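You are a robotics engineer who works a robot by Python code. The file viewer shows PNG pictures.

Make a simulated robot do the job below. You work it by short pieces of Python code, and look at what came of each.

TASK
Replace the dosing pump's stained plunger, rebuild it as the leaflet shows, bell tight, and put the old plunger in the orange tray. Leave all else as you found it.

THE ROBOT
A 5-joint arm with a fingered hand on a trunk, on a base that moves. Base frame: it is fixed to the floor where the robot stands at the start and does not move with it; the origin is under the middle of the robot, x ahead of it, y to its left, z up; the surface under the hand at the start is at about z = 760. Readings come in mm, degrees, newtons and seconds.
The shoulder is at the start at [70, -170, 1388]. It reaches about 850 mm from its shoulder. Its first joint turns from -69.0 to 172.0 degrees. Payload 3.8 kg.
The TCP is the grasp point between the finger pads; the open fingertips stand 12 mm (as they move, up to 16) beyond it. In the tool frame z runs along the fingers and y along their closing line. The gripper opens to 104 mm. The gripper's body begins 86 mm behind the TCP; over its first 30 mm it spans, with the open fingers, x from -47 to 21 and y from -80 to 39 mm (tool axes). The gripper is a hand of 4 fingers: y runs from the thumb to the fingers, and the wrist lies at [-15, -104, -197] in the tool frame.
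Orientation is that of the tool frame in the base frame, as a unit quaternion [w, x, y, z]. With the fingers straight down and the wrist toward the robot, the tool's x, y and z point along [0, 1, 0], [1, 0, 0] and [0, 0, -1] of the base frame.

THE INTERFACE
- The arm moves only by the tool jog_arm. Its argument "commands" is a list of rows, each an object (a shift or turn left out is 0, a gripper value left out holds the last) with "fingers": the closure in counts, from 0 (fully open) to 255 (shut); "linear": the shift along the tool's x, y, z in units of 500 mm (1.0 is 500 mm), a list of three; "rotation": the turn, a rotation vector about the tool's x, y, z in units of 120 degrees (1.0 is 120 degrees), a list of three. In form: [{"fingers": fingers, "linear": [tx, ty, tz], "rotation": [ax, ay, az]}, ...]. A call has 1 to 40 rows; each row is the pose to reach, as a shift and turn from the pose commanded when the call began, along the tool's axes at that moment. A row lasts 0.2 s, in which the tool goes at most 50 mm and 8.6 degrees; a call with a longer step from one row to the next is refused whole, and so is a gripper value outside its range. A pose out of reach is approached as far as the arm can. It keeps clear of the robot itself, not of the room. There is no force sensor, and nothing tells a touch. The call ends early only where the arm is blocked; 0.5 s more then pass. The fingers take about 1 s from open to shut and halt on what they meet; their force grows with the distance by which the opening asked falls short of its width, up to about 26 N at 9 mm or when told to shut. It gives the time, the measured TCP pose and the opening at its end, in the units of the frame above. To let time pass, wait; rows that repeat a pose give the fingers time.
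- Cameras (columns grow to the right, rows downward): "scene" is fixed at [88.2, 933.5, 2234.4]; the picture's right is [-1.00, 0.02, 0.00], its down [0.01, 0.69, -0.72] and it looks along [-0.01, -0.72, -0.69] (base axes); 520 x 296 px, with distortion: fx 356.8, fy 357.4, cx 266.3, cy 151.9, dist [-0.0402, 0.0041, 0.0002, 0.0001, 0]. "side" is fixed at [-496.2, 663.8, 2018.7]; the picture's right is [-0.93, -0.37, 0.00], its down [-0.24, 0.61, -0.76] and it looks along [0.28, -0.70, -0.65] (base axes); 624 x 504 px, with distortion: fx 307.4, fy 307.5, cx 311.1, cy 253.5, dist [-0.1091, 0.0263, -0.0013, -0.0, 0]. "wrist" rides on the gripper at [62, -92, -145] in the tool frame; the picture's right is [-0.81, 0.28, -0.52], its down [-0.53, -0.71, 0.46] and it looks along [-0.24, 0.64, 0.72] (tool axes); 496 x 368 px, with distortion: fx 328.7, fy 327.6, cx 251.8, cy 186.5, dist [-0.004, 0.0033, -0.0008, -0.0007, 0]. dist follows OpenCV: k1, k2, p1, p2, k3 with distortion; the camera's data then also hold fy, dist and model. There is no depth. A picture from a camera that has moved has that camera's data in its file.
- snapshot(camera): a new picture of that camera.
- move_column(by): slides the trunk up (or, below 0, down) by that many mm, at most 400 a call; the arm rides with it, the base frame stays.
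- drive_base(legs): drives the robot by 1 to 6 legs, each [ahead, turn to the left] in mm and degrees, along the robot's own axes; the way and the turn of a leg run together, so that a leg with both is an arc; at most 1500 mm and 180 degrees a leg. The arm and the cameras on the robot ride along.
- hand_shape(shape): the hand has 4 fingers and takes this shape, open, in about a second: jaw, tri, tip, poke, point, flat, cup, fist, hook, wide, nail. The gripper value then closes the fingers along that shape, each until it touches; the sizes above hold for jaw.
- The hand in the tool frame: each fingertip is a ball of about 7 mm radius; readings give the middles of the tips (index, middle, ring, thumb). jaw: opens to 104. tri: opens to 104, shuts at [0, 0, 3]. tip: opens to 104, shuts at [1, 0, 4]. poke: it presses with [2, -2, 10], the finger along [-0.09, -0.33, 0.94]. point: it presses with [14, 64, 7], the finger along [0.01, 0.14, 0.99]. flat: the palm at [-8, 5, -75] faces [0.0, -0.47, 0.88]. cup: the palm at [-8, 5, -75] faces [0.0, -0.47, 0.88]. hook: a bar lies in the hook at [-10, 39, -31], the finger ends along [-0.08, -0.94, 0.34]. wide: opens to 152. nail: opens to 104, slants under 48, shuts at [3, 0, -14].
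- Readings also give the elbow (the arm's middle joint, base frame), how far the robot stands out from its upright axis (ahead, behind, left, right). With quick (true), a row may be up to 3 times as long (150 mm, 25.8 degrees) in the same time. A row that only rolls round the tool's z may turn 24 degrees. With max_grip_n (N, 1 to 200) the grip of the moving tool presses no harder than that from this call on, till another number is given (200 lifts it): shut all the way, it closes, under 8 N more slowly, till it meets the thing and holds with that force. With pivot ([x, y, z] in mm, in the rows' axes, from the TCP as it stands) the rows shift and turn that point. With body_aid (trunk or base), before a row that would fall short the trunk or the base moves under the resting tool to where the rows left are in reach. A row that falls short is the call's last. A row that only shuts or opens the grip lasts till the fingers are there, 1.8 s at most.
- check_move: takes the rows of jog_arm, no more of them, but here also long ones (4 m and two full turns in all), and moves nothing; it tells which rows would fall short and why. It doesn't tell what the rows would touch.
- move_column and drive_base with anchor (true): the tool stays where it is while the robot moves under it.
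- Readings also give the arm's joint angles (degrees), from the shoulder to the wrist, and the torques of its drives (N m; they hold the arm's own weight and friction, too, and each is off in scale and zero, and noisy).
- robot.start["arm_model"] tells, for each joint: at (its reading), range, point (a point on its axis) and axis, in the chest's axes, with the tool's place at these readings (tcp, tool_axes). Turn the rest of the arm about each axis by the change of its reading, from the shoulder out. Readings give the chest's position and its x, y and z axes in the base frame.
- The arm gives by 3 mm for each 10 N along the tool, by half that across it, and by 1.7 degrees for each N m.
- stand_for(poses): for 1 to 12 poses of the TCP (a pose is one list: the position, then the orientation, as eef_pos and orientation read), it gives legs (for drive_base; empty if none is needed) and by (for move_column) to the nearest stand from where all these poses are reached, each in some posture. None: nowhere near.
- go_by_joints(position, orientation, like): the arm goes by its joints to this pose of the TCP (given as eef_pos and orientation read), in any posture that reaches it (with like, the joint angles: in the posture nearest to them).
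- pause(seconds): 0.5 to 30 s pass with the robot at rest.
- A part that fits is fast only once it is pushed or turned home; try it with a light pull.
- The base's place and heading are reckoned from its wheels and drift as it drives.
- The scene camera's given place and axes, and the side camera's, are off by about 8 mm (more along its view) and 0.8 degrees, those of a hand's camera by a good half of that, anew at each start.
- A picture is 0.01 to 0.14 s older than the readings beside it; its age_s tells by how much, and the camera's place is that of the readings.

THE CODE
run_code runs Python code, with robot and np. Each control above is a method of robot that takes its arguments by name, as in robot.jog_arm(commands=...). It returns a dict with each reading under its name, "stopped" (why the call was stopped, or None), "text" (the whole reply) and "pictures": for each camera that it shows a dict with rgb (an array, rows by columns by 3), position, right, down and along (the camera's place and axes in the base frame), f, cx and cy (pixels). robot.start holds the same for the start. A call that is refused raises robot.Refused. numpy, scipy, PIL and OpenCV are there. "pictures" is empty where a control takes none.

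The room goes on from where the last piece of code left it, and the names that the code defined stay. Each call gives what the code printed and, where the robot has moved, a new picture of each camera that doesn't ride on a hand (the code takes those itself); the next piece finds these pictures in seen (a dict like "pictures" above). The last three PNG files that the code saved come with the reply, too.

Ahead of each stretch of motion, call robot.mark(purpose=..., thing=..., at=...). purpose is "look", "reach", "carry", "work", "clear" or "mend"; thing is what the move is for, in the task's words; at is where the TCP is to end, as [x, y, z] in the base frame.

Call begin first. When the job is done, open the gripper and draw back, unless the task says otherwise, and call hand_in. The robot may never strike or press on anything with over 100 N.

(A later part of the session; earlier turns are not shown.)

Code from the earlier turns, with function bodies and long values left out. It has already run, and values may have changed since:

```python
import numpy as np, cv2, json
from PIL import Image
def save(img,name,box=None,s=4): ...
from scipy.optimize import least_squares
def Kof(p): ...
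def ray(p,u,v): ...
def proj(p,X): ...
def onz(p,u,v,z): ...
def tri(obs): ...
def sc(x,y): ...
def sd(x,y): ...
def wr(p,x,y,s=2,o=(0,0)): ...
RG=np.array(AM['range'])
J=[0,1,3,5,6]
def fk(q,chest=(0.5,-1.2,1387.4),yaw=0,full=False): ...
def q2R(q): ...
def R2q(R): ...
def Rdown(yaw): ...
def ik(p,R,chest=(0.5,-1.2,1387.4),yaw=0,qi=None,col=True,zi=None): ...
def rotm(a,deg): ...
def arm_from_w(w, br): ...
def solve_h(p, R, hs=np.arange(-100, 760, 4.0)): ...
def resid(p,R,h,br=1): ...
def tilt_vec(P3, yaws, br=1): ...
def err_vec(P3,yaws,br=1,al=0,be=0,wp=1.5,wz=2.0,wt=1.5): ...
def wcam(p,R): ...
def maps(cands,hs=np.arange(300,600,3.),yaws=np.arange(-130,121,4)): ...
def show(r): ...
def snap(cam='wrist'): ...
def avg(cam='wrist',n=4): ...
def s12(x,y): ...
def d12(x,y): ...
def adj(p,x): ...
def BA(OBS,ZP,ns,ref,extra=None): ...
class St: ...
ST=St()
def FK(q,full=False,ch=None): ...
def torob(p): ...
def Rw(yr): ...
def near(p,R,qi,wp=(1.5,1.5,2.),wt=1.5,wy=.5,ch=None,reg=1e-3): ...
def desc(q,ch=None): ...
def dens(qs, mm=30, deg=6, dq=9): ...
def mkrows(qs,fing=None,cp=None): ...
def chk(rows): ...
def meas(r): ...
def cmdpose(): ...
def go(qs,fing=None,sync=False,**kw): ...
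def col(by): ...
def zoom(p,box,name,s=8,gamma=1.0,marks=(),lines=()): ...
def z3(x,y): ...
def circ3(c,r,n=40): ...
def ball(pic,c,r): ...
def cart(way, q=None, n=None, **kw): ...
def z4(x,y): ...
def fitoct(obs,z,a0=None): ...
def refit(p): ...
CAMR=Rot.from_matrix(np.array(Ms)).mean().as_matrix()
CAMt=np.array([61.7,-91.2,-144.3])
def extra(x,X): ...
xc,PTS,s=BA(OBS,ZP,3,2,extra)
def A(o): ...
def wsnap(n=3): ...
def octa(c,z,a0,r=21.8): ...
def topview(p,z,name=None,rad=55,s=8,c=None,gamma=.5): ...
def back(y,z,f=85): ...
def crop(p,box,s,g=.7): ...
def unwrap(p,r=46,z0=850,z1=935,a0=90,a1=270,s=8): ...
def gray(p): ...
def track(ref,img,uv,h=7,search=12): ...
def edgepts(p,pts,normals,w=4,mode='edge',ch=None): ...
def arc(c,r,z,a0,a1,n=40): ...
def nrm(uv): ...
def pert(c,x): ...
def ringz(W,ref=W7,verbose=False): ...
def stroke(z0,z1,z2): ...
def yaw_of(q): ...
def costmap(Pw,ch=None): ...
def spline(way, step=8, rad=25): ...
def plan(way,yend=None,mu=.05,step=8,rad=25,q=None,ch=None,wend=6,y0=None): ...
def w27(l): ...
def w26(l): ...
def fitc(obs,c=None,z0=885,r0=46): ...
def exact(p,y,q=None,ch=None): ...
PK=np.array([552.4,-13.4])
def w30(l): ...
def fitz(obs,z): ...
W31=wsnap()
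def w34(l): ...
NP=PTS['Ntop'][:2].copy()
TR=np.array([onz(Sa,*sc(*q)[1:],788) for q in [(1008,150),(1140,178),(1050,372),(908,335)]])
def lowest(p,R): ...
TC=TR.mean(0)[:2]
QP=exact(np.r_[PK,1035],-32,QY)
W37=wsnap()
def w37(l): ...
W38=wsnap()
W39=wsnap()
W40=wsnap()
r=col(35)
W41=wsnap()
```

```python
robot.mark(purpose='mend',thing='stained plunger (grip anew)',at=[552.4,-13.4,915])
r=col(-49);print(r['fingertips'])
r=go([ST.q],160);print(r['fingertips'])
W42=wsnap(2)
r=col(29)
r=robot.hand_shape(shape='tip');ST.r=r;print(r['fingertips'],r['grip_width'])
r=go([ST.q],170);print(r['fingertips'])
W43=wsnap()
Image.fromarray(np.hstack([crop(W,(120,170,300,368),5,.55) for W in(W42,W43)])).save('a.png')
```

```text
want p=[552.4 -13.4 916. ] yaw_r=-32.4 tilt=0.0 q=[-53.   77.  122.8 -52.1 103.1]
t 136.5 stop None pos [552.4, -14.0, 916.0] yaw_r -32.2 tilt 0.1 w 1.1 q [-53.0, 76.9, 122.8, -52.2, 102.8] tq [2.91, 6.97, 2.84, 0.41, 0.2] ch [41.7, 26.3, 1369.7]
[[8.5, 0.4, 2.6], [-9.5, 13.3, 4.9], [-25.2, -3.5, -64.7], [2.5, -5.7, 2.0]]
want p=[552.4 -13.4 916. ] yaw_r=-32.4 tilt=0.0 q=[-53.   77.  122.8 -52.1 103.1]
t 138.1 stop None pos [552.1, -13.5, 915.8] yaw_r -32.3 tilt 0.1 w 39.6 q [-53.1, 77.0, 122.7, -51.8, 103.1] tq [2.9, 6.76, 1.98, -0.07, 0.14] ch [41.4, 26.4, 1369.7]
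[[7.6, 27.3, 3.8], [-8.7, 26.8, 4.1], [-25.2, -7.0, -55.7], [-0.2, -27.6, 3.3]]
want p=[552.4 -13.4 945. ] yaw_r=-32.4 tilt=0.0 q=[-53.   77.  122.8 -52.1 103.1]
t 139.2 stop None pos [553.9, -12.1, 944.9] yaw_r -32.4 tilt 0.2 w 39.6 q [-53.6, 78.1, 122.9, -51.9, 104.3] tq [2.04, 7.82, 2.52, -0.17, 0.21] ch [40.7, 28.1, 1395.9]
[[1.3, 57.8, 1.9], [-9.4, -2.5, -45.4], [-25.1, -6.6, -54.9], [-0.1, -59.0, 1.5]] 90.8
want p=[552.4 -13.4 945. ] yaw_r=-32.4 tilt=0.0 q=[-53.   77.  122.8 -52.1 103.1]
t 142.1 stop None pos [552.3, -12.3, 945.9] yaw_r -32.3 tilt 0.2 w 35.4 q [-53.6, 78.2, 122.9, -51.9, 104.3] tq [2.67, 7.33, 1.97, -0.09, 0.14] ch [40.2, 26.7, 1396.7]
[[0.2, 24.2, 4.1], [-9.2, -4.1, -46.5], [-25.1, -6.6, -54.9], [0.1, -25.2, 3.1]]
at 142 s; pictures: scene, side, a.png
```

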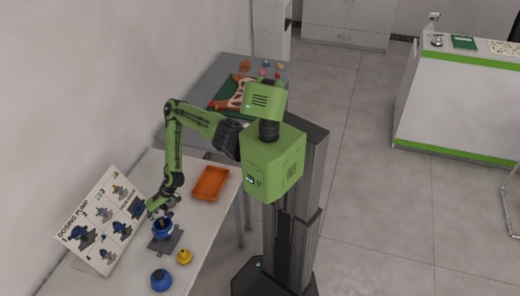

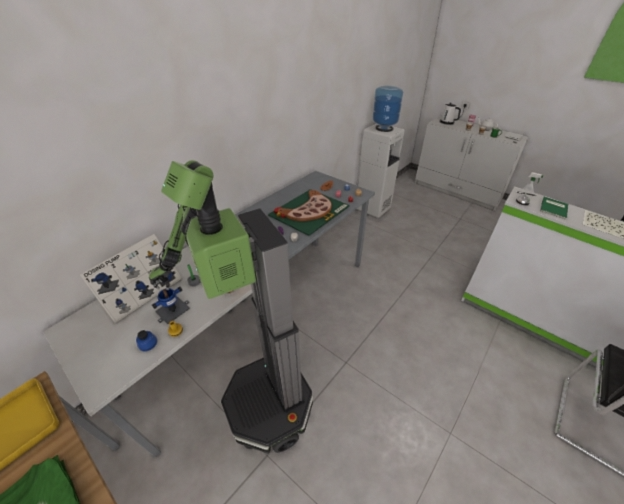

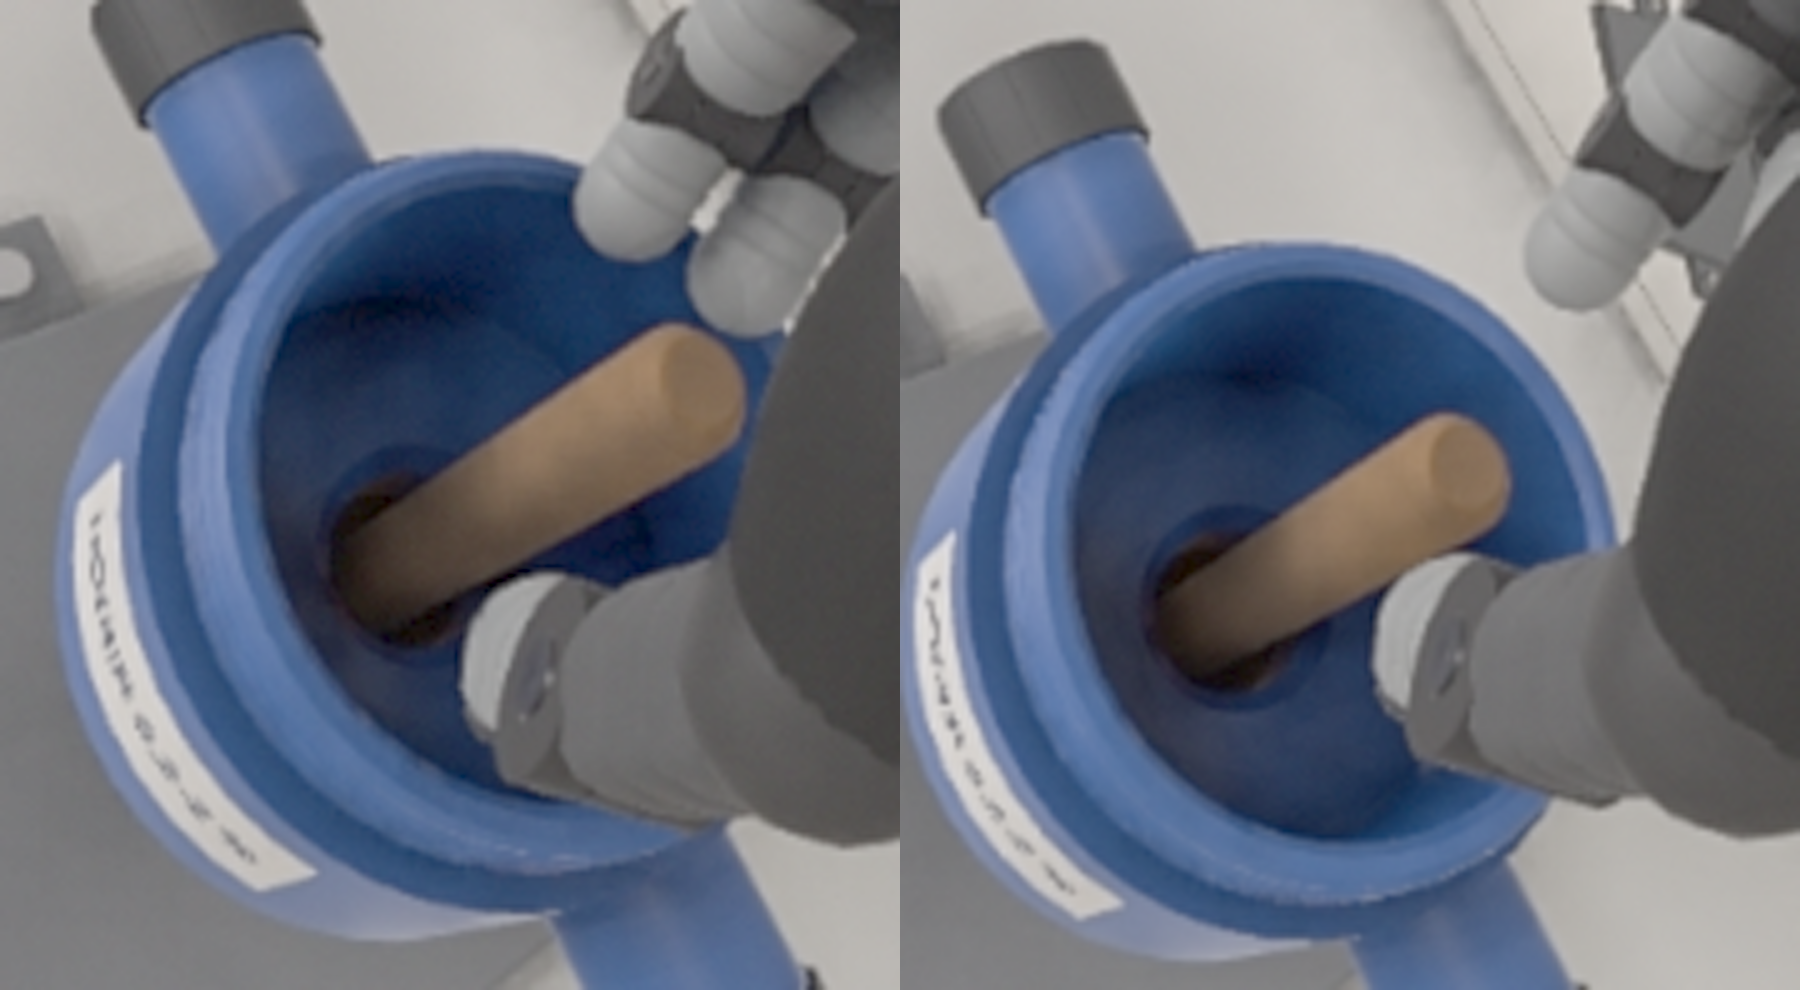

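```python
def tcam():
    c=dict(W43);c['position']=CAMt.copy();c['right'],c['down'],c['along']=CAMR.T;c['cam']='wrist';c['stand']=2;return adj(c,xc)
TCAM=tcam();print(TCAM['position'])
def px(x,y): return np.array([120+(x+.5)/5-.5,170+(y+.5)/5-.5])
for W,i,uv in((W43,0,(677,256)),(W42,0,(630,208)),(W42,1,(744,281)),(W38,0,(617,212)),(W38,1,(744,283)),(W31,0,(645,158)),(W31,1,(763,226))):
    t=W['rd']['fingertips'][i];o,d=ray(TCAM,*px(*uv));X=o+d*((np.array(t)-o)@d);print(t,proj(TCAM,t)[0]-px(*uv),X-t)
for W,uv in((W38,(717,375)),(W42,(702,377)),(W43,(562,468))):
    print([ (z,(W['tR'].T@(onz(adj(W,xc),*px(*uv),z)-W['tp']))) for z in(925,927,929)])
```

```text
[  60.4  -86.8 -141.4]
[0.2, 24.2, 4.1] [ 3.  -0.1] [ 1.4 -0.5  0.9]
[7.6, 27.3, 3.8] [ 3.9 -1.3] [ 1.4 -1.2  1.5]
[-8.7, 26.8, 4.1] [ 2.7 -0.9] [ 1.  -0.8  1.1]
[8.4, 25.1, 4.9] [3.3 0.8] [ 1.8 -0.2  0.8]
[-8.6, 26.0, 4.1] [ 2.3 -0.3] [ 1.  -0.5  0.8]
[8.5, 34.8, 3.9] [ 3.1 -1.5] [ 1.  -1.2  1.3]
[-9.0, 34.9, 4.4] [2.2 0.2] [ 1.1 -0.2  0.7]
[(925, array([-1.3,  2.8, -9.1])), (927, array([ -0.3,   1.5, -11.1])), (929, array([  0.6,   0.1, -13.1]))]
[(925, array([ 0.4,  1.5, -9.4])), (927, array([  1.3,   0.1, -11.4])), (929, array([  2.2,  -1.2, -13.4]))]
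[(925, array([-0.2,  1.2, 21.2])), (927, array([ 0.6,  0.1, 19.2])), (929, array([ 1.3, -1. , 17.2]))]
at 142 s; pictures: none, as the robot has not moved
```

```python
r=col(-31)
r=go([ST.q],255,max_grip_n=10);print(r['fingertips'])
W44=wsnap()
robot.mark(purpose='carry',thing='stained plunger (draw out)',at=[552.4,-13.4,1035])
r=col(50);print(r['fingertips'])
W45=wsnap()
Image.fromarray(np.hstack([crop(W,(120,170,300,368),5,.55) for W in(W44,W45)])).save('a.png')
```

```text
want p=[552.4 -13.4 914. ] yaw_r=-32.4 tilt=0.0 q=[-53.   77.  122.8 -52.1 103.1]
t 143.1 stop None pos [552.3, -12.6, 914.6] yaw_r -32.3 tilt 0.1 w 35.6 q [-53.4, 77.7, 122.9, -52.0, 103.8] tq [2.78, 6.9, 1.92, 0.05, 0.02] ch [40.1, 27.2, 1367.4]
want p=[552.4 -13.4 914. ] yaw_r=-32.4 tilt=0.0 q=[-53.   77.  122.8 -52.1 103.1]
t 145.0 stop None pos [552.5, -12.9, 914.2] yaw_r -32.3 tilt 0.2 w 9.9 q [-53.4, 77.6, 122.8, -51.9, 103.7] tq [2.89, 6.89, 2.14, 0.02, 0.15] ch [40.5, 27.1, 1367.4]
[[0.5, 11.5, 3.6], [-9.6, -4.3, -51.9], [-24.5, -7.1, -60.5], [0.0, -11.3, 2.4]]
want p=[552.4 -13.4 964. ] yaw_r=-32.4 tilt=0.0 q=[-53.   77.  122.8 -52.1 103.1]
t 146.2 stop None pos [552.7, -14.3, 963.5] yaw_r -32.3 tilt 0.2 w 9.5 q [-53.3, 77.5, 122.7, -51.8, 103.6] tq [1.84, 7.86, 2.81, -0.09, 0.19] ch [40.6, 26.1, 1417.5]
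[[0.5, 11.5, 3.6], [-8.0, -2.2, -59.3], [-26.4, -4.2, -66.5], [0.0, -11.3, 2.4]]
at 146 s; pictures: scene, side, a.png
```

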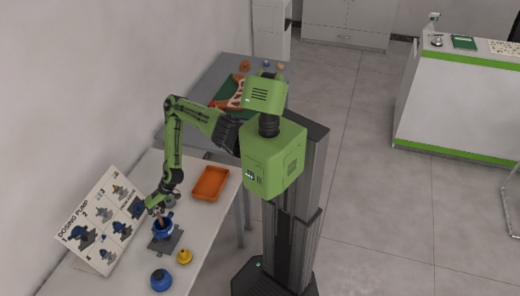

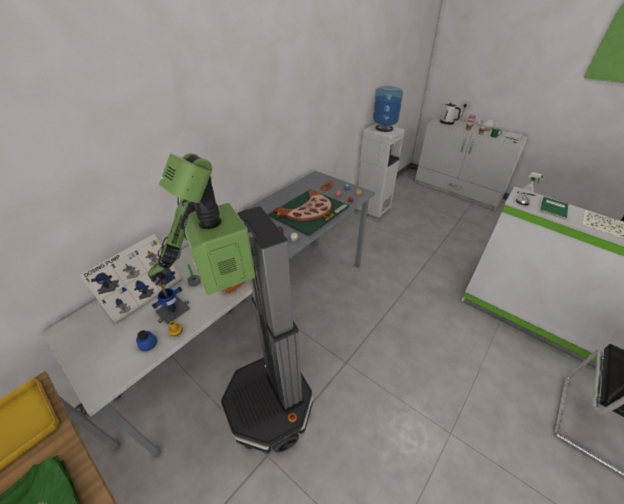

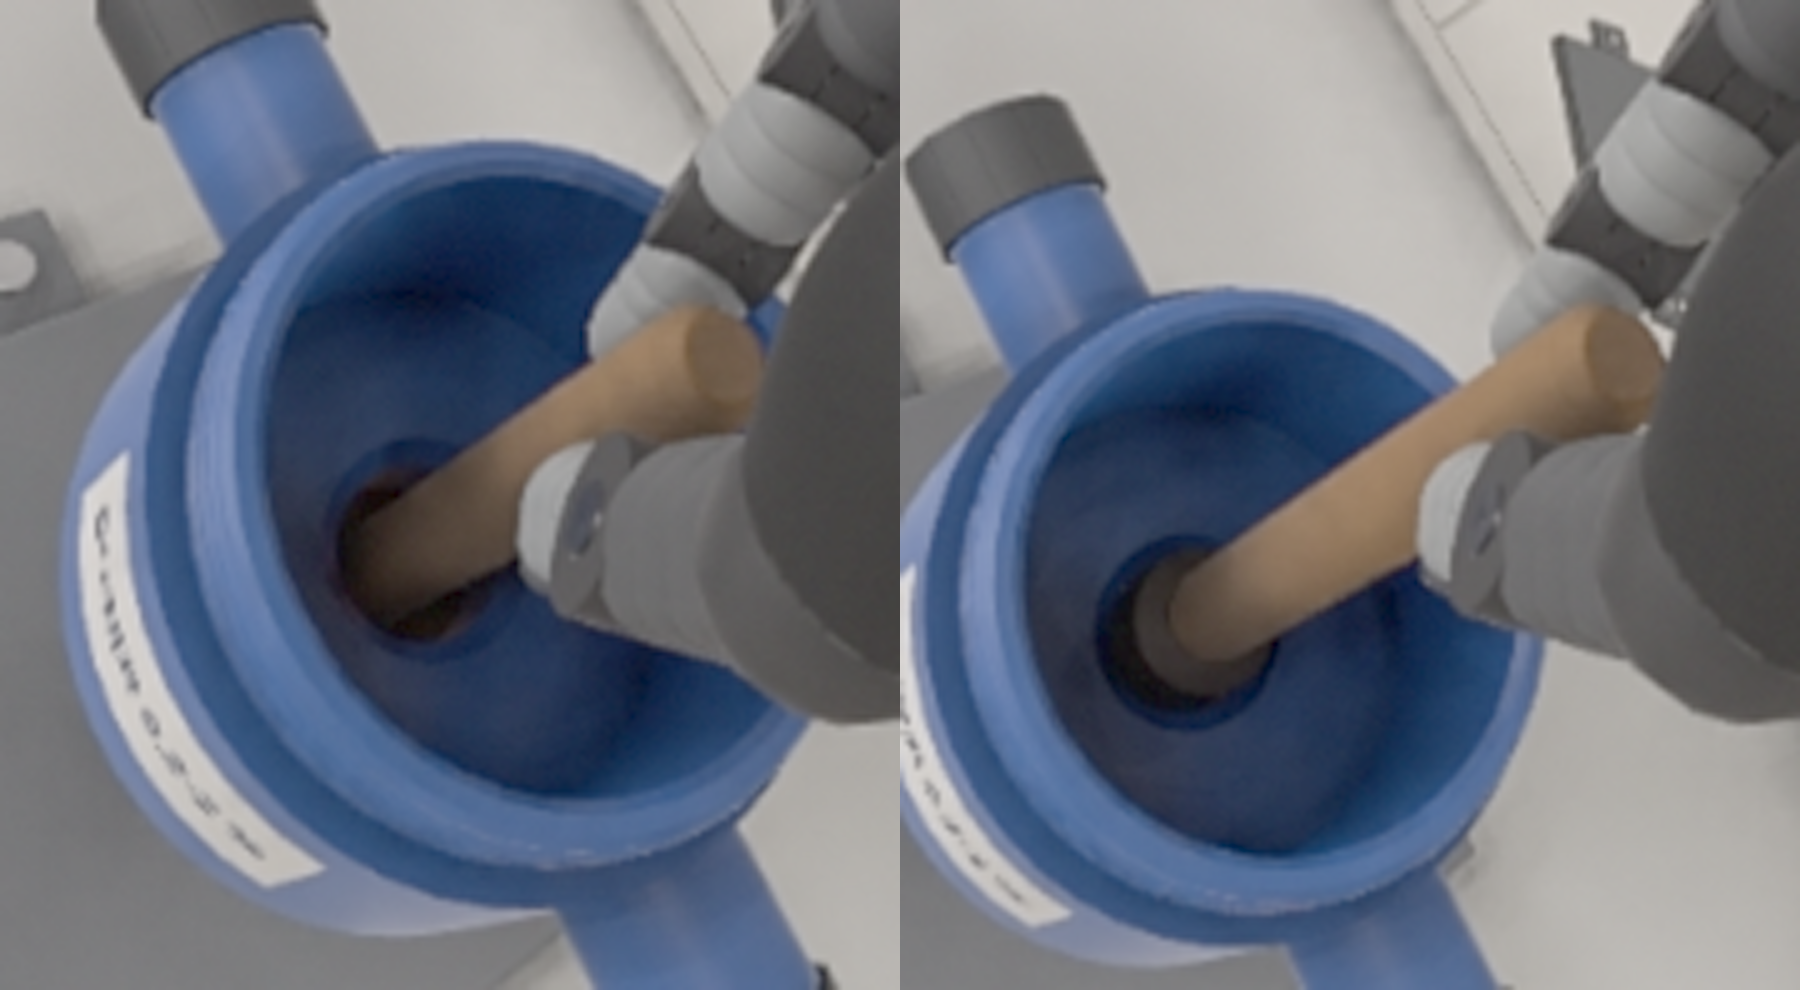

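```python
r=col(71);print(r['fingertips'])
W46=wsnap();D6=avg('side',6);S6=avg('scene',6)
zoom(W46,(100,200,290,368),'a.png',6,.5)
Image.fromarray(np.hstack([crop(D6,(135,250,200,325),10),crop(S6,(130,180,195,255),10)])).save('c.png')
```

```text
want p=[ 552.4  -13.4 1035. ] yaw_r=-32.4 tilt=0.0 q=[-53.   77.  122.8 -52.1 103.1]
t 147.6 stop None pos [551.8, -13.6, 1034.8] yaw_r -32.3 tilt 0.1 w 9.5 q [-53.2, 77.2, 122.7, -51.8, 103.3] tq [2.73, 7.55, 2.58, -0.14, 0.21] ch [39.0, 27.1, 1488.6]
[[0.5, 11.5, 3.6], [-8.0, -2.2, -59.3], [-26.4, -4.2, -66.5], [0.0, -11.3, 2.4]]
at 148 s; pictures: scene, side, a.png, c.png
```

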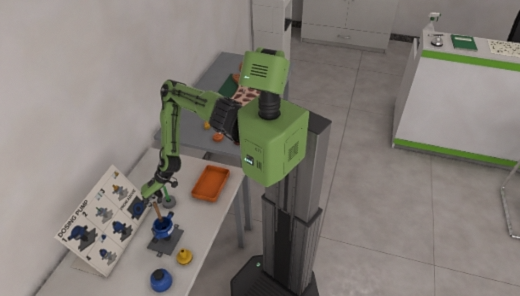

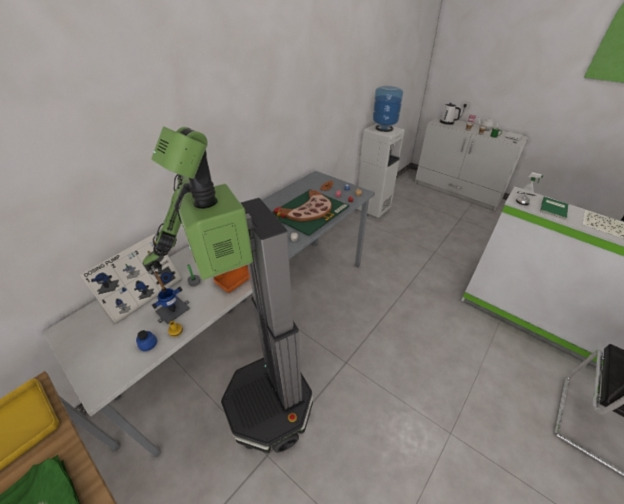

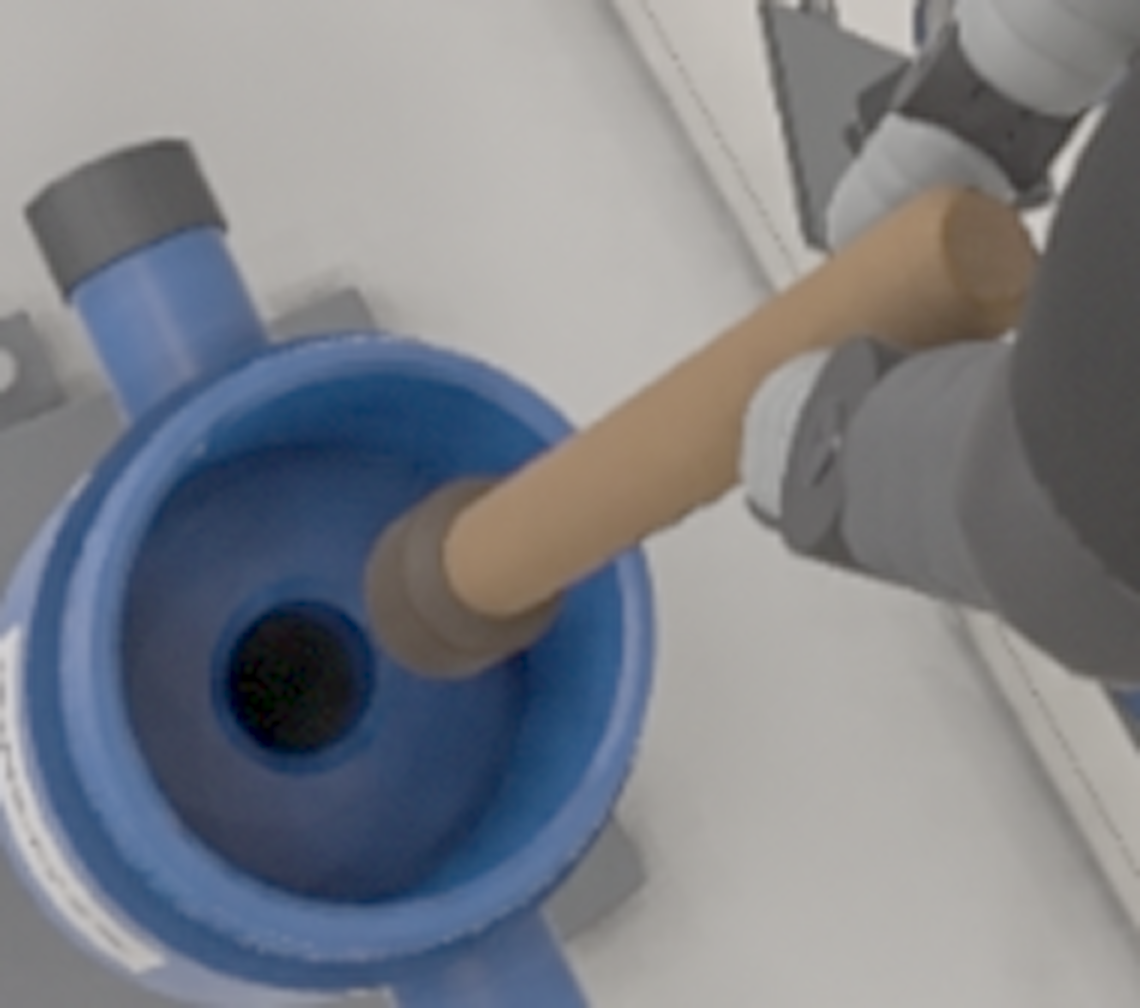

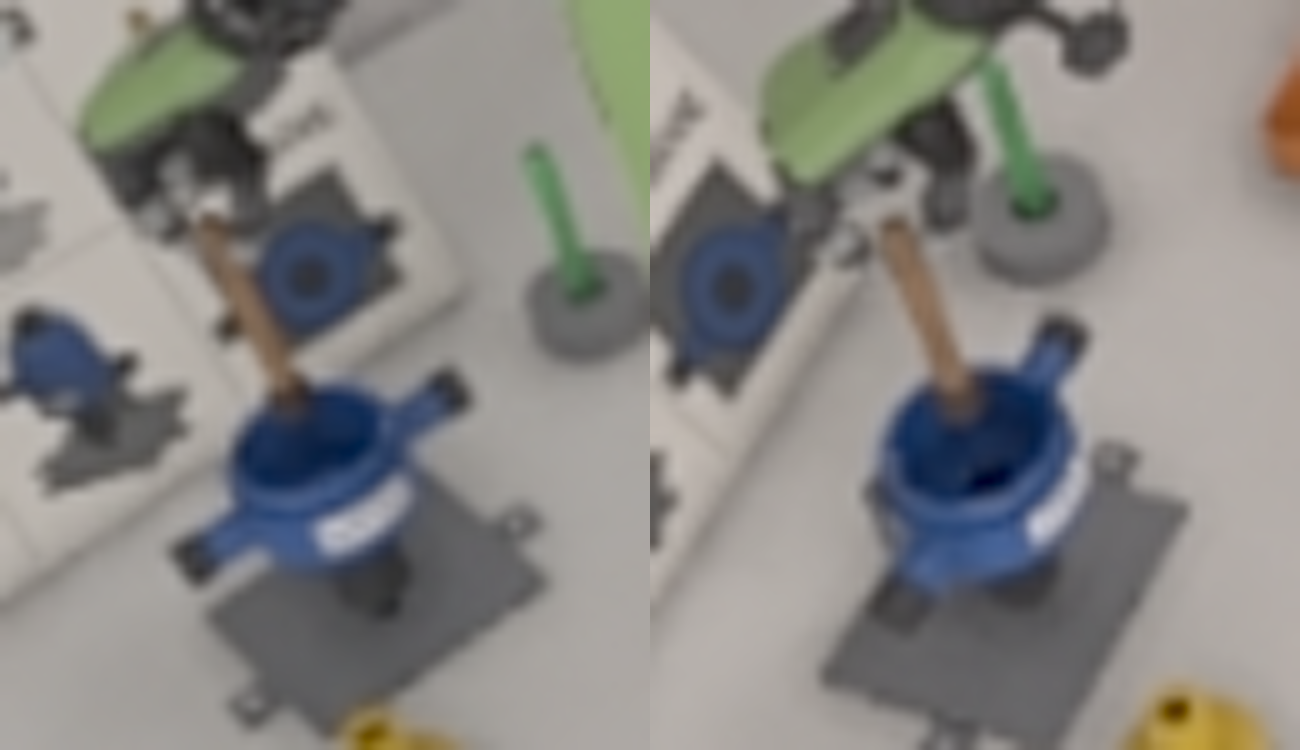

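```python
def w46(l):return [A(wr(W46,x,y,6,(100,200))) for x,y in l]
c=W46['tp'][:2];print(W46['tp'])
print('head top',fitc(w46([(475,477),(425,505),(403,565),(420,620),(470,650),(525,640)]),c,930,10))
print('head low',fitc(w46([(385,530),(364,590),(385,648),(440,678),(490,668)]),c,915,10))
print('shaft base',fitc(w46([(460,515),(443,555),(460,598),(505,616)]),c,930,7))
print('hole out',fitc(w46([(300,577),(240,600),(210,675),(235,748),(295,775),(355,745),(378,675)]),PK,860,14),'in',fitc(w46([(300,600),(250,620),(226,680),(250,735),(295,753),(345,732),(370,670)]),PK,860,11))
LROD=120
def laypose(az,el,ztip,seed,back=62):
    d=np.array([np.cos(np.radians(el))*np.cos(np.radians(az)),np.cos(np.radians(el))*np.sin(np.radians(az)),-np.sin(np.radians(el))])
    tip=np.r_[TC+back*d[:2]/np.linalg.norm(d[:2]),ztip];p=tip-LROD*d
    def f(x):
        q=np.zeros(7);q[J]=x;pp,RR=FK(q);return np.r_[pp-p,(RR[:,2]-d)*200]
    s=least_squares(f,seed,bounds=(RG[J,0]+2,RG[J,1]-2));q=np.zeros(7);q[J]=s.x;return q,s.cost
qL,cst=laypose(-97,24,830,[-40,30,80,-60,0]);print(desc(qL),cst,FK(qL)[1][2].round(2).tolist())
qv=near(np.array([455,-165,1000.]),Rw(-80),QP,wt=10,wy=10);print(desc(qv))
for q in dens([QP,qv,qL],mm=40,deg=8):
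    p,R=FK(q);cm=wcam(p,R)
    print(desc(q),'tip',p+R[:,2]*120,proj(cm,[np.r_[NP,895],np.r_[TC,770]]).round().tolist())
```

```text
[ 552.   -13.5 1034.7]
head top (array([935.5,  10.8]), 1.15)
head low (array([921.1,  11.1]), 0.65)
shaft base (array([939.9,   7.4]), 0.77)
hole out (array([853.6,  13.8]), 1.67) in (array([854.6,  11.1]), 0.93)
p=[ 380.1 -304.4  878.8] yaw_r=-17.8 tilt=66.0 q=[-46.6  33.3  90.9 -67.4   4.1] 4.722558578432159e-22 [-0.41, -0.82, -0.41]
p=[ 455. -165. 1000.] yaw_r=-82.1 tilt=3.5 q=[-65.3  62.4 126.4 -77.8 135.2]
p=[ 545.4  -25.6 1029.4] yaw_r=-36.7 tilt=0.8 q=[-54.1  75.7 123.1 -54.3 105.9] tip [543.7 -25.6 909.4] [[353.0, 403.0], [281.0, 738.0]]
p=[ 532.   -48.2 1020.2] yaw_r=-44.5 tilt=2.1 q=[-56.   73.5 123.7 -58.3 110.9] tip [527.7 -48.3 900.3] [[348.0, 344.0], [305.0, 627.0]]
p=[ 517.6  -71.7 1012.6] yaw_r=-52.4 tilt=2.9 q=[-57.9  71.2 124.2 -62.3 115.9] tip [511.5 -71.8 892.7] [[336.0, 292.0], [316.0, 543.0]]
p=[ 502.3  -95.8 1006.6] yaw_r=-60.4 tilt=3.3 q=[-59.9  68.9 124.8 -66.4 121. ] tip [495.3 -96.4 886.8] [[317.0, 247.0], [316.0, 477.0]]
p=[ 486.  -120.5 1002.4] yaw_r=-68.3 tilt=3.5 q=[-61.8  66.5 125.4 -70.5 126.1] tip [ 478.8 -121.9  882.7] [[291.0, 208.0], [309.0, 424.0]]
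p=[ 468.7 -145.7 1000.2] yaw_r=-76.2 tilt=3.4 q=[-63.8  64.2 126.  -74.7 131.3] tip [ 462.1 -148.6  880.5] [[258.0, 175.0], [295.0, 382.0]]
p=[ 455.  -167.9  997.7] yaw_r=-80.9 tilt=4.6 q=[-65.   61.9 125.8 -77.7 133.1] tip [ 448.1 -174.7  878.1] [[227.0, 152.0], [275.0, 358.0]]
p=[ 454.3 -180.   988.6] yaw_r=-76.3 tilt=9.5 q=[-63.7  59.9 123.4 -76.9 124.1] tip [ 443.  -196.2  870.3] [[226.0, 145.0], [250.0, 366.0]]
p=[ 452.8 -192.2  979.8] yaw_r=-71.7 tilt=14.4 q=[-62.4  58.  121.  -76.2 115.2] tip [ 437.4 -217.8  863.5] [[227.0, 136.0], [224.0, 369.0]]
p=[ 450.5 -204.4  971.1] yaw_r=-67.3 tilt=19.4 q=[-61.2  56.  118.6 -75.5 106.3] tip [ 431.3 -239.4  857.9] [[231.0, 124.0], [199.0, 367.0]]
p=[ 447.5 -216.4  962.7] yaw_r=-63.0 tilt=24.4 q=[-59.9  54.  116.2 -74.8  97.4] tip [ 424.9 -260.6  853.4] [[240.0, 110.0], [175.0, 360.0]]
p=[ 443.6 -228.3  954.4] yaw_r=-58.9 tilt=29.3 q=[-58.6  52.  113.8 -74.1  88.4] tip [ 418.3 -281.3  849.8] [[254.0, 96.0], [153.0, 348.0]]
p=[ 439.1 -239.7  946.4] yaw_r=-55.0 tilt=34.2 q=[-57.3  50.  111.3 -73.4  79.5] tip [ 411.6 -301.3  847.1] [[273.0, 83.0], [136.0, 331.0]]
p=[ 433.9 -250.6  938.5] yaw_r=-51.2 tilt=38.9 q=[-56.1  48.1 108.9 -72.7  70.6] tip [ 404.9 -320.2  845.1] [[297.0, 72.0], [123.0, 311.0]]
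p=[ 428.1 -260.8  930.7] yaw_r=-47.5 tilt=43.5 q=[-54.8  46.1 106.5 -72.   61.7] tip [ 398.3 -337.9  843.6] [[326.0, 65.0], [115.0, 289.0]]
p=[ 421.7 -270.3  922.9] yaw_r=-43.9 tilt=47.8 q=[-53.5  44.1 104.1 -71.2  52.7] tip [ 392.1 -354.2  842.4] [[359.0, 63.0], [113.0, 266.0]]
p=[ 414.9 -279.   915.2] yaw_r=-40.2 tilt=52.0 q=[-52.2  42.1 101.7 -70.5  43.8] tip [ 386.3 -369.   841.2] [[396.0, 67.0], [118.0, 244.0]]
p=[ 407.6 -286.6  907.4] yaw_r=-36.2 tilt=55.8 q=[-51.   40.1  99.3 -69.8  34.9] tip [ 380.9 -382.2  839.9] [[434.0, 79.0], [128.0, 224.0]]
p=[ 400.  -293.2  899.4] yaw_r=-31.9 tilt=59.3 q=[-49.7  38.2  96.9 -69.1  26. ] tip [ 376.1 -393.6  838.1] [[474.0, 99.0], [142.0, 208.0]]
p=[ 392.1 -298.7  891.2] yaw_r=-27.0 tilt=62.4 q=[-48.4  36.2  94.4 -68.4  17. ] tip [ 371.9 -403.   835.5] [[513.0, 128.0], [160.0, 197.0]]
p=[ 383.9 -302.9  882.7] yaw_r=-21.0 tilt=65.0 q=[-47.1  34.2  92.  -67.7   8.1] tip [ 368.2 -410.5  832. ] [[551.0, 166.0], [179.0, 191.0]]
p=[ 380.1 -304.4  878.8] yaw_r=-17.8 tilt=66.0 q=[-46.6  33.3  90.9 -67.4   4.1] tip [ 366.7 -413.2  830. ] [[567.0, 186.0], [188.0, 191.0]]
at 148 s; pictures: none, as the robot has not moved
```

```python
def showpath(rows):
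    for q in rows:
        p,R=FK(q);cm=wcam(p,R);tip=p+R[:,2]*120
        print(desc(q),'tip',tip,'dPK %.0f'%np.linalg.norm(tip[:2]-PK),proj(cm,[np.r_[NP,895],np.r_[TC,770]]).round().tolist())
qv=(QP*.62+qL*.38);pv,Rv=FK(qv);print(desc(qv))
qv=near(pv+[0,0,25],Rv,qv,wt=5,wy=5)
def bez(a,b,c,n=14):return [(1-t)**2*a+2*t*(1-t)*b+t*t*c for t in np.linspace(0,1,n)]
showpath(dens([QP,qL],mm=40,deg=8));print()
showpath(dens(bez(QP,qv,qL),mm=40,deg=8))
```

```text
p=[ 548.3 -144.5  969.7] yaw_r=-26.9 tilt=27.0 q=[-50.6  60.4 110.7 -57.9  65.5]
p=[ 556.2  -28.8 1027.1] yaw_r=-31.6 tilt=3.3 q=[-52.7  75.  121.3 -52.8  98.5] tip [558.3 -35.4 907.3] dPK 23 [[330.0, 432.0], [217.0, 813.0]]
p=[ 560.1  -57.6 1012.6] yaw_r=-30.3 tilt=9.3 q=[-52.2  71.3 118.6 -54.1  90.2] tip [564.9 -76.4 894.1] dPK 64 [[294.0, 411.0], [144.0, 787.0]]
p=[560.1 -87.1 998. ] yaw_r=-29.0 tilt=15.3 q=[-51.6  67.6 115.9 -55.4  81.8] tip [ 566.1 -118.2  882.2] dPK 106 [[266.0, 383.0], [79.0, 742.0]]
p=[ 556.  -116.7  983.4] yaw_r=-27.8 tilt=21.3 q=[-51.1  63.9 113.2 -56.7  73.4] tip [ 562.  -159.9  871.7] dPK 147 [[247.0, 348.0], [27.0, 680.0]]
p=[ 547.8 -145.8  969.1] yaw_r=-26.8 tilt=27.3 q=[-50.5  60.2 110.5 -58.   65.1] tip [ 552.6 -200.7  862.4] dPK 187 [[240.0, 308.0], [-9.0, 607.0]]
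p=[ 535.5 -174.1  954.9] yaw_r=-26.0 tilt=33.2 q=[-50.   56.5 107.9 -59.2  56.7] tip [ 538.3 -239.8  854.6] dPK 227 [[246.0, 267.0], [-27.0, 527.0]]
p=[ 519.4 -201.   941.2] yaw_r=-25.3 tilt=39.1 q=[-49.5  52.8 105.2 -60.5  48.4] tip [ 519.4 -276.6  848. ] dPK 265 [[265.0, 227.0], [-27.0, 448.0]]
p=[ 499.6 -226.   927.9] yaw_r=-24.7 tilt=44.7 q=[-48.9  49.2 102.5 -61.8  40. ] tip [ 496.5 -310.4  842.7] dPK 302 [[298.0, 193.0], [-10.0, 373.0]]
p=[ 476.4 -248.8  915.3] yaw_r=-24.0 tilt=50.2 q=[-48.4  45.5  99.8 -63.1  31.7] tip [ 470.1 -340.8  838.5] dPK 338 [[343.0, 168.0], [21.0, 307.0]]
p=[ 450.4 -268.8  903.4] yaw_r=-23.0 tilt=55.4 q=[-47.8  41.8  97.1 -64.4  23.4] tip [ 441.3 -367.1  835.2] dPK 371 [[399.0, 155.0], [64.0, 255.0]]
p=[ 422.6 -285.6  892.6] yaw_r=-21.6 tilt=60.1 q=[-47.3  38.3  94.5 -65.6  15.3] tip [ 411.3 -389.   832.8] dPK 401 [[463.0, 156.0], [113.0, 218.0]]
p=[ 393.5 -299.3  882.9] yaw_r=-19.3 tilt=64.3 q=[-46.8  34.8  92.  -66.8   7.5] tip [ 380.6 -406.6  830.8] dPK 429 [[533.0, 173.0], [165.0, 196.0]]
p=[ 380.1 -304.4  878.8] yaw_r=-17.8 tilt=66.0 q=[-46.6  33.3  90.9 -67.4   4.1] tip [ 366.7 -413.2  830. ] dPK 441 [[567.0, 186.0], [188.0, 191.0]]

p=[ 553.9  -32.1 1026.9] yaw_r=-31.4 tilt=4.0 q=[-53.7  75.9 121.6 -53.1  99.2] tip [555.5 -40.3 907.2] dPK 27 [[325.0, 425.0], [209.0, 795.0]]
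p=[ 555.9  -66.6 1013. ] yaw_r=-29.7 tilt=11.1 q=[-54.4  73.4 119.2 -54.9  91.5] tip [560.  -89.3 895.3] dPK 76 [[283.0, 397.0], [126.0, 749.0]]
p=[ 555.5 -101.4  999.9] yaw_r=-28.3 tilt=18.1 q=[-54.6  70.4 116.6 -56.6  83.2] tip [ 561.1 -138.3  885.9] dPK 125 [[251.0, 362.0], [53.0, 693.0]]
p=[ 551.9 -134.5  987.5] yaw_r=-27.2 tilt=24.7 q=[-54.5  67.  114.  -58.1  74.8] tip [ 557.8 -184.3  878.5] dPK 171 [[231.0, 323.0], [-3.0, 628.0]]
p=[ 544.6 -165.9  975.5] yaw_r=-26.4 tilt=31.0 q=[-54.   63.3 111.3 -59.4  66.5] tip [ 549.8 -227.4  872.6] dPK 214 [[224.0, 280.0], [-40.0, 556.0]]
p=[ 533.6 -195.1  963.5] yaw_r=-25.9 tilt=36.9 q=[-53.4  59.6 108.6 -60.7  58.1] tip [ 536.9 -267.1  867.6] dPK 254 [[231.0, 238.0], [-56.0, 479.0]]
p=[ 518.7 -221.8  951.4] yaw_r=-25.5 tilt=42.5 q=[-52.6  55.7 105.9 -61.8  49.7] tip [ 519.6 -302.8  862.9] dPK 291 [[253.0, 198.0], [-53.0, 403.0]]
p=[ 500.2 -245.4  938.8] yaw_r=-25.3 tilt=47.7 q=[-51.7  51.8 103.1 -63.   41.3] tip [ 498.1 -334.2  858.1] dPK 325 [[288.0, 166.0], [-31.0, 333.0]]
p=[ 478.1 -265.7  925.9] yaw_r=-24.8 tilt=52.6 q=[-50.7  47.7 100.4 -64.   33. ] tip [ 472.9 -360.9  853.1] dPK 356 [[336.0, 143.0], [6.0, 274.0]]
p=[ 453.  -282.2  912.7] yaw_r=-24.1 tilt=57.1 q=[-49.6  43.6  97.7 -65.   24.6] tip [ 444.8 -382.6  847.5] dPK 385 [[394.0, 134.0], [54.0, 230.0]]
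p=[ 424.9 -294.5  899. ] yaw_r=-22.6 tilt=61.1 q=[-48.4  39.4  94.9 -66.   16.2] tip [ 414.2 -399.   841.1] dPK 410 [[460.0, 141.0], [107.0, 202.0]]
p=[ 394.5 -302.2  885. ] yaw_r=-19.7 tilt=64.6 q=[-47.1  35.2  92.2 -66.9   7.8] tip [ 381.8 -409.9  833.6] dPK 432 [[532.0, 168.0], [163.0, 190.0]]
p=[ 380.1 -304.4  878.8] yaw_r=-17.8 tilt=66.0 q=[-46.6  33.3  90.9 -67.4   4.1] tip [ 366.7 -413.2  830. ] dPK 441 [[567.0, 186.0], [188.0, 191.0]]
at 148 s; pictures: none, as the robot has not moved
```

```python
def ikdir(p,d,q):
    def f(x):
        qq=np.zeros(7);qq[J]=x;pp,RR=FK(qq);return np.r_[(pp-p)/1.,(RR[:,2]-d)*30,(x-q[J])*.02]
    s=least_squares(f,q[J],bounds=(RG[J,0]+1,RG[J,1]-1));qq=np.zeros(7);qq[J]=s.x;return qq
def dirv(az,tilt):return np.array([np.sin(np.radians(tilt))*np.cos(np.radians(az)),np.sin(np.radians(tilt))*np.sin(np.radians(az)),-np.cos(np.radians(tilt))])
pL=FK(qL)[0]
Pw=spline([FK(QP)[0],[470,-130,1028],pL],10,90);q=QP;pth=[q]
for i in range(1,len(Pw)):
    t=i/(len(Pw)-1);q=ikdir(Pw[i],dirv(-97,66*t),q);pth.append(q)
pth[-1]=qL
rowsL=dens(pth,mm=36,deg=7);showpath(rowsL)
print(chk(mkrows(rowsL,cp=FK(ST.q))))
```

```text
p=[ 541.2  -29.3 1034. ] yaw_r=-33.6 tilt=3.3 q=[-56.   79.  124.7 -56.1 105.1] tip [540.3 -36.3 914.2] dPK 26 [[332.0, 404.0], [235.0, 729.0]]
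p=[ 520.7  -58.2 1032.3] yaw_r=-34.6 tilt=9.4 q=[-61.4  82.1 127.4 -62.1 107.3] tip [518.4 -77.7 913.9] dPK 73 [[302.0, 352.0], [196.0, 621.0]]
p=[ 500.5  -87.2 1029.6] yaw_r=-34.5 tilt=15.5 q=[-65.   81.8 129.3 -66.8 104.8] tip [ 496.9 -118.9  913.9] dPK 119 [[280.0, 309.0], [161.0, 545.0]]
p=[ 484.2 -111.9 1023.1] yaw_r=-33.5 tilt=20.6 q=[-65.   76.5 129.5 -69.4  96. ] tip [ 479.4 -153.9  910.8] dPK 158 [[269.0, 276.0], [134.0, 494.0]]
p=[ 470.9 -133.4 1014.1] yaw_r=-31.4 tilt=25.3 q=[-65.   72.  128.6 -69.8  87.1] tip [ 464.6 -184.4  905.6] dPK 192 [[268.0, 251.0], [114.0, 452.0]]
p=[ 459.6 -152.5 1003.6] yaw_r=-28.3 tilt=29.5 q=[-65.   68.1 126.9 -68.7  78.2] tip [ 452.4 -211.2  899.2] dPK 222 [[274.0, 232.0], [99.0, 417.0]]
p=[ 450.6 -168.7  992.9] yaw_r=-27.0 tilt=33.2 q=[-63.5  63.  124.9 -68.9  69.4] tip [ 442.6 -233.9  892.5] dPK 246 [[283.0, 215.0], [93.0, 387.0]]
p=[ 441.9 -184.8  980.8] yaw_r=-25.7 tilt=37.0 q=[-61.8  58.  122.4 -69.   60.5] tip [ 433.2 -256.5  884.9] dPK 271 [[296.0, 199.0], [90.0, 358.0]]
p=[ 433.4 -201.2  967.2] yaw_r=-24.4 tilt=40.9 q=[-59.9  53.4 119.3 -68.8  51.7] tip [ 423.8 -279.2  876.5] dPK 295 [[315.0, 185.0], [92.0, 329.0]]
p=[ 424.5 -218.4  952.4] yaw_r=-23.1 tilt=45.1 q=[-58.   49.  115.7 -68.6  42.8] tip [ 414.1 -302.7  867.7] dPK 321 [[339.0, 173.0], [97.0, 300.0]]
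p=[ 415.1 -236.7  936.7] yaw_r=-21.8 tilt=49.6 q=[-55.9  44.9 111.4 -68.4  33.9] tip [ 403.9 -327.4  858.9] dPK 347 [[372.0, 165.0], [108.0, 270.0]]
p=[ 405.1 -256.   920.3] yaw_r=-20.6 tilt=54.2 q=[-53.6  41.1 106.4 -68.1  25.1] tip [ 393.3 -352.6  850.1] dPK 375 [[413.0, 160.0], [125.0, 243.0]]
p=[ 394.7 -276.   903.1] yaw_r=-19.4 tilt=59.1 q=[-51.   37.6 100.6 -67.8  16.2] tip [ 382.2 -378.2  841.5] dPK 403 [[467.0, 163.0], [148.0, 218.0]]
p=[ 384.6 -295.8  886.2] yaw_r=-18.3 tilt=63.9 q=[-48.   34.5  94.1 -67.5   7.7] tip [ 371.4 -402.8  833.4] dPK 429 [[532.0, 176.0], [175.0, 198.0]]
p=[ 380.1 -304.4  878.8] yaw_r=-17.8 tilt=66.0 q=[-46.6  33.3  90.9 -67.4   4.1] tip [ 366.7 -413.2  830. ] dPK 441 [[567.0, 186.0], [188.0, 191.0]]
every row is in reach
at 148 s; pictures: scene, side
```

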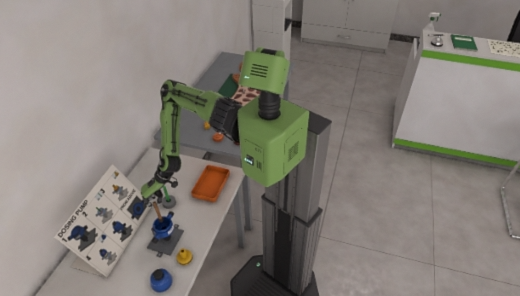

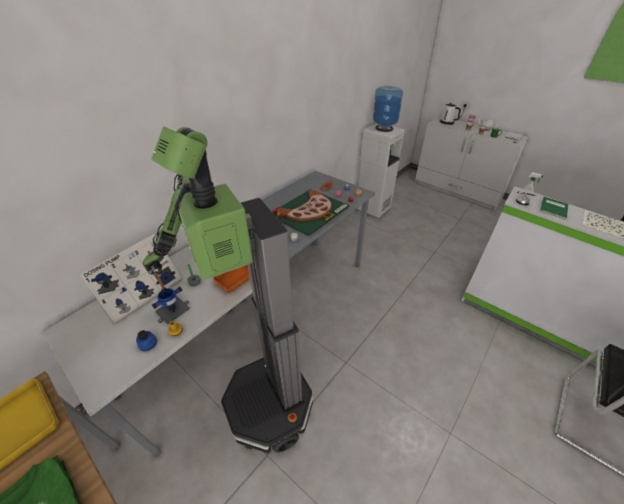

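```python
robot.mark(purpose='carry',thing='old plunger (into the orange tray)',at=[380,-304,826])
r=go(rowsL,255);print(r['fingertips'])
W47=wsnap();S7=avg('scene',4);D7=avg('side',4)
zoom(W47,(0,0,496,368),'a.png',2.5,.7,lines=[proj(adj(W47,xc),np.vstack([TR,TR[:1]]))])
Image.fromarray(np.hstack([crop(S7,(160,130,260,225),8),crop(D7,(175,215,275,310),8)])).save('c.png')
```

```text
want p=[ 380.1 -304.4  878.8] yaw_r=-17.8 tilt=66.0 q=[-46.6  33.3  90.9 -67.4   4.1]
t 151.1 stop None pos [379.2, -305.7, 879.6] yaw_r -18.0 tilt 66.2 w 9.5 q [-46.7, 33.3, 91.0, -67.6, 4.1] tq [-5.06, 5.5, 2.04, -0.47, 0.08] ch [39.0, 27.3, 1488.6]
[[0.5, 11.5, 3.6], [-8.0, -2.2, -59.3], [-26.4, -4.2, -66.5], [0.0, -11.3, 2.4]]
at 151 s; pictures: scene, side, a.png, c.png
```

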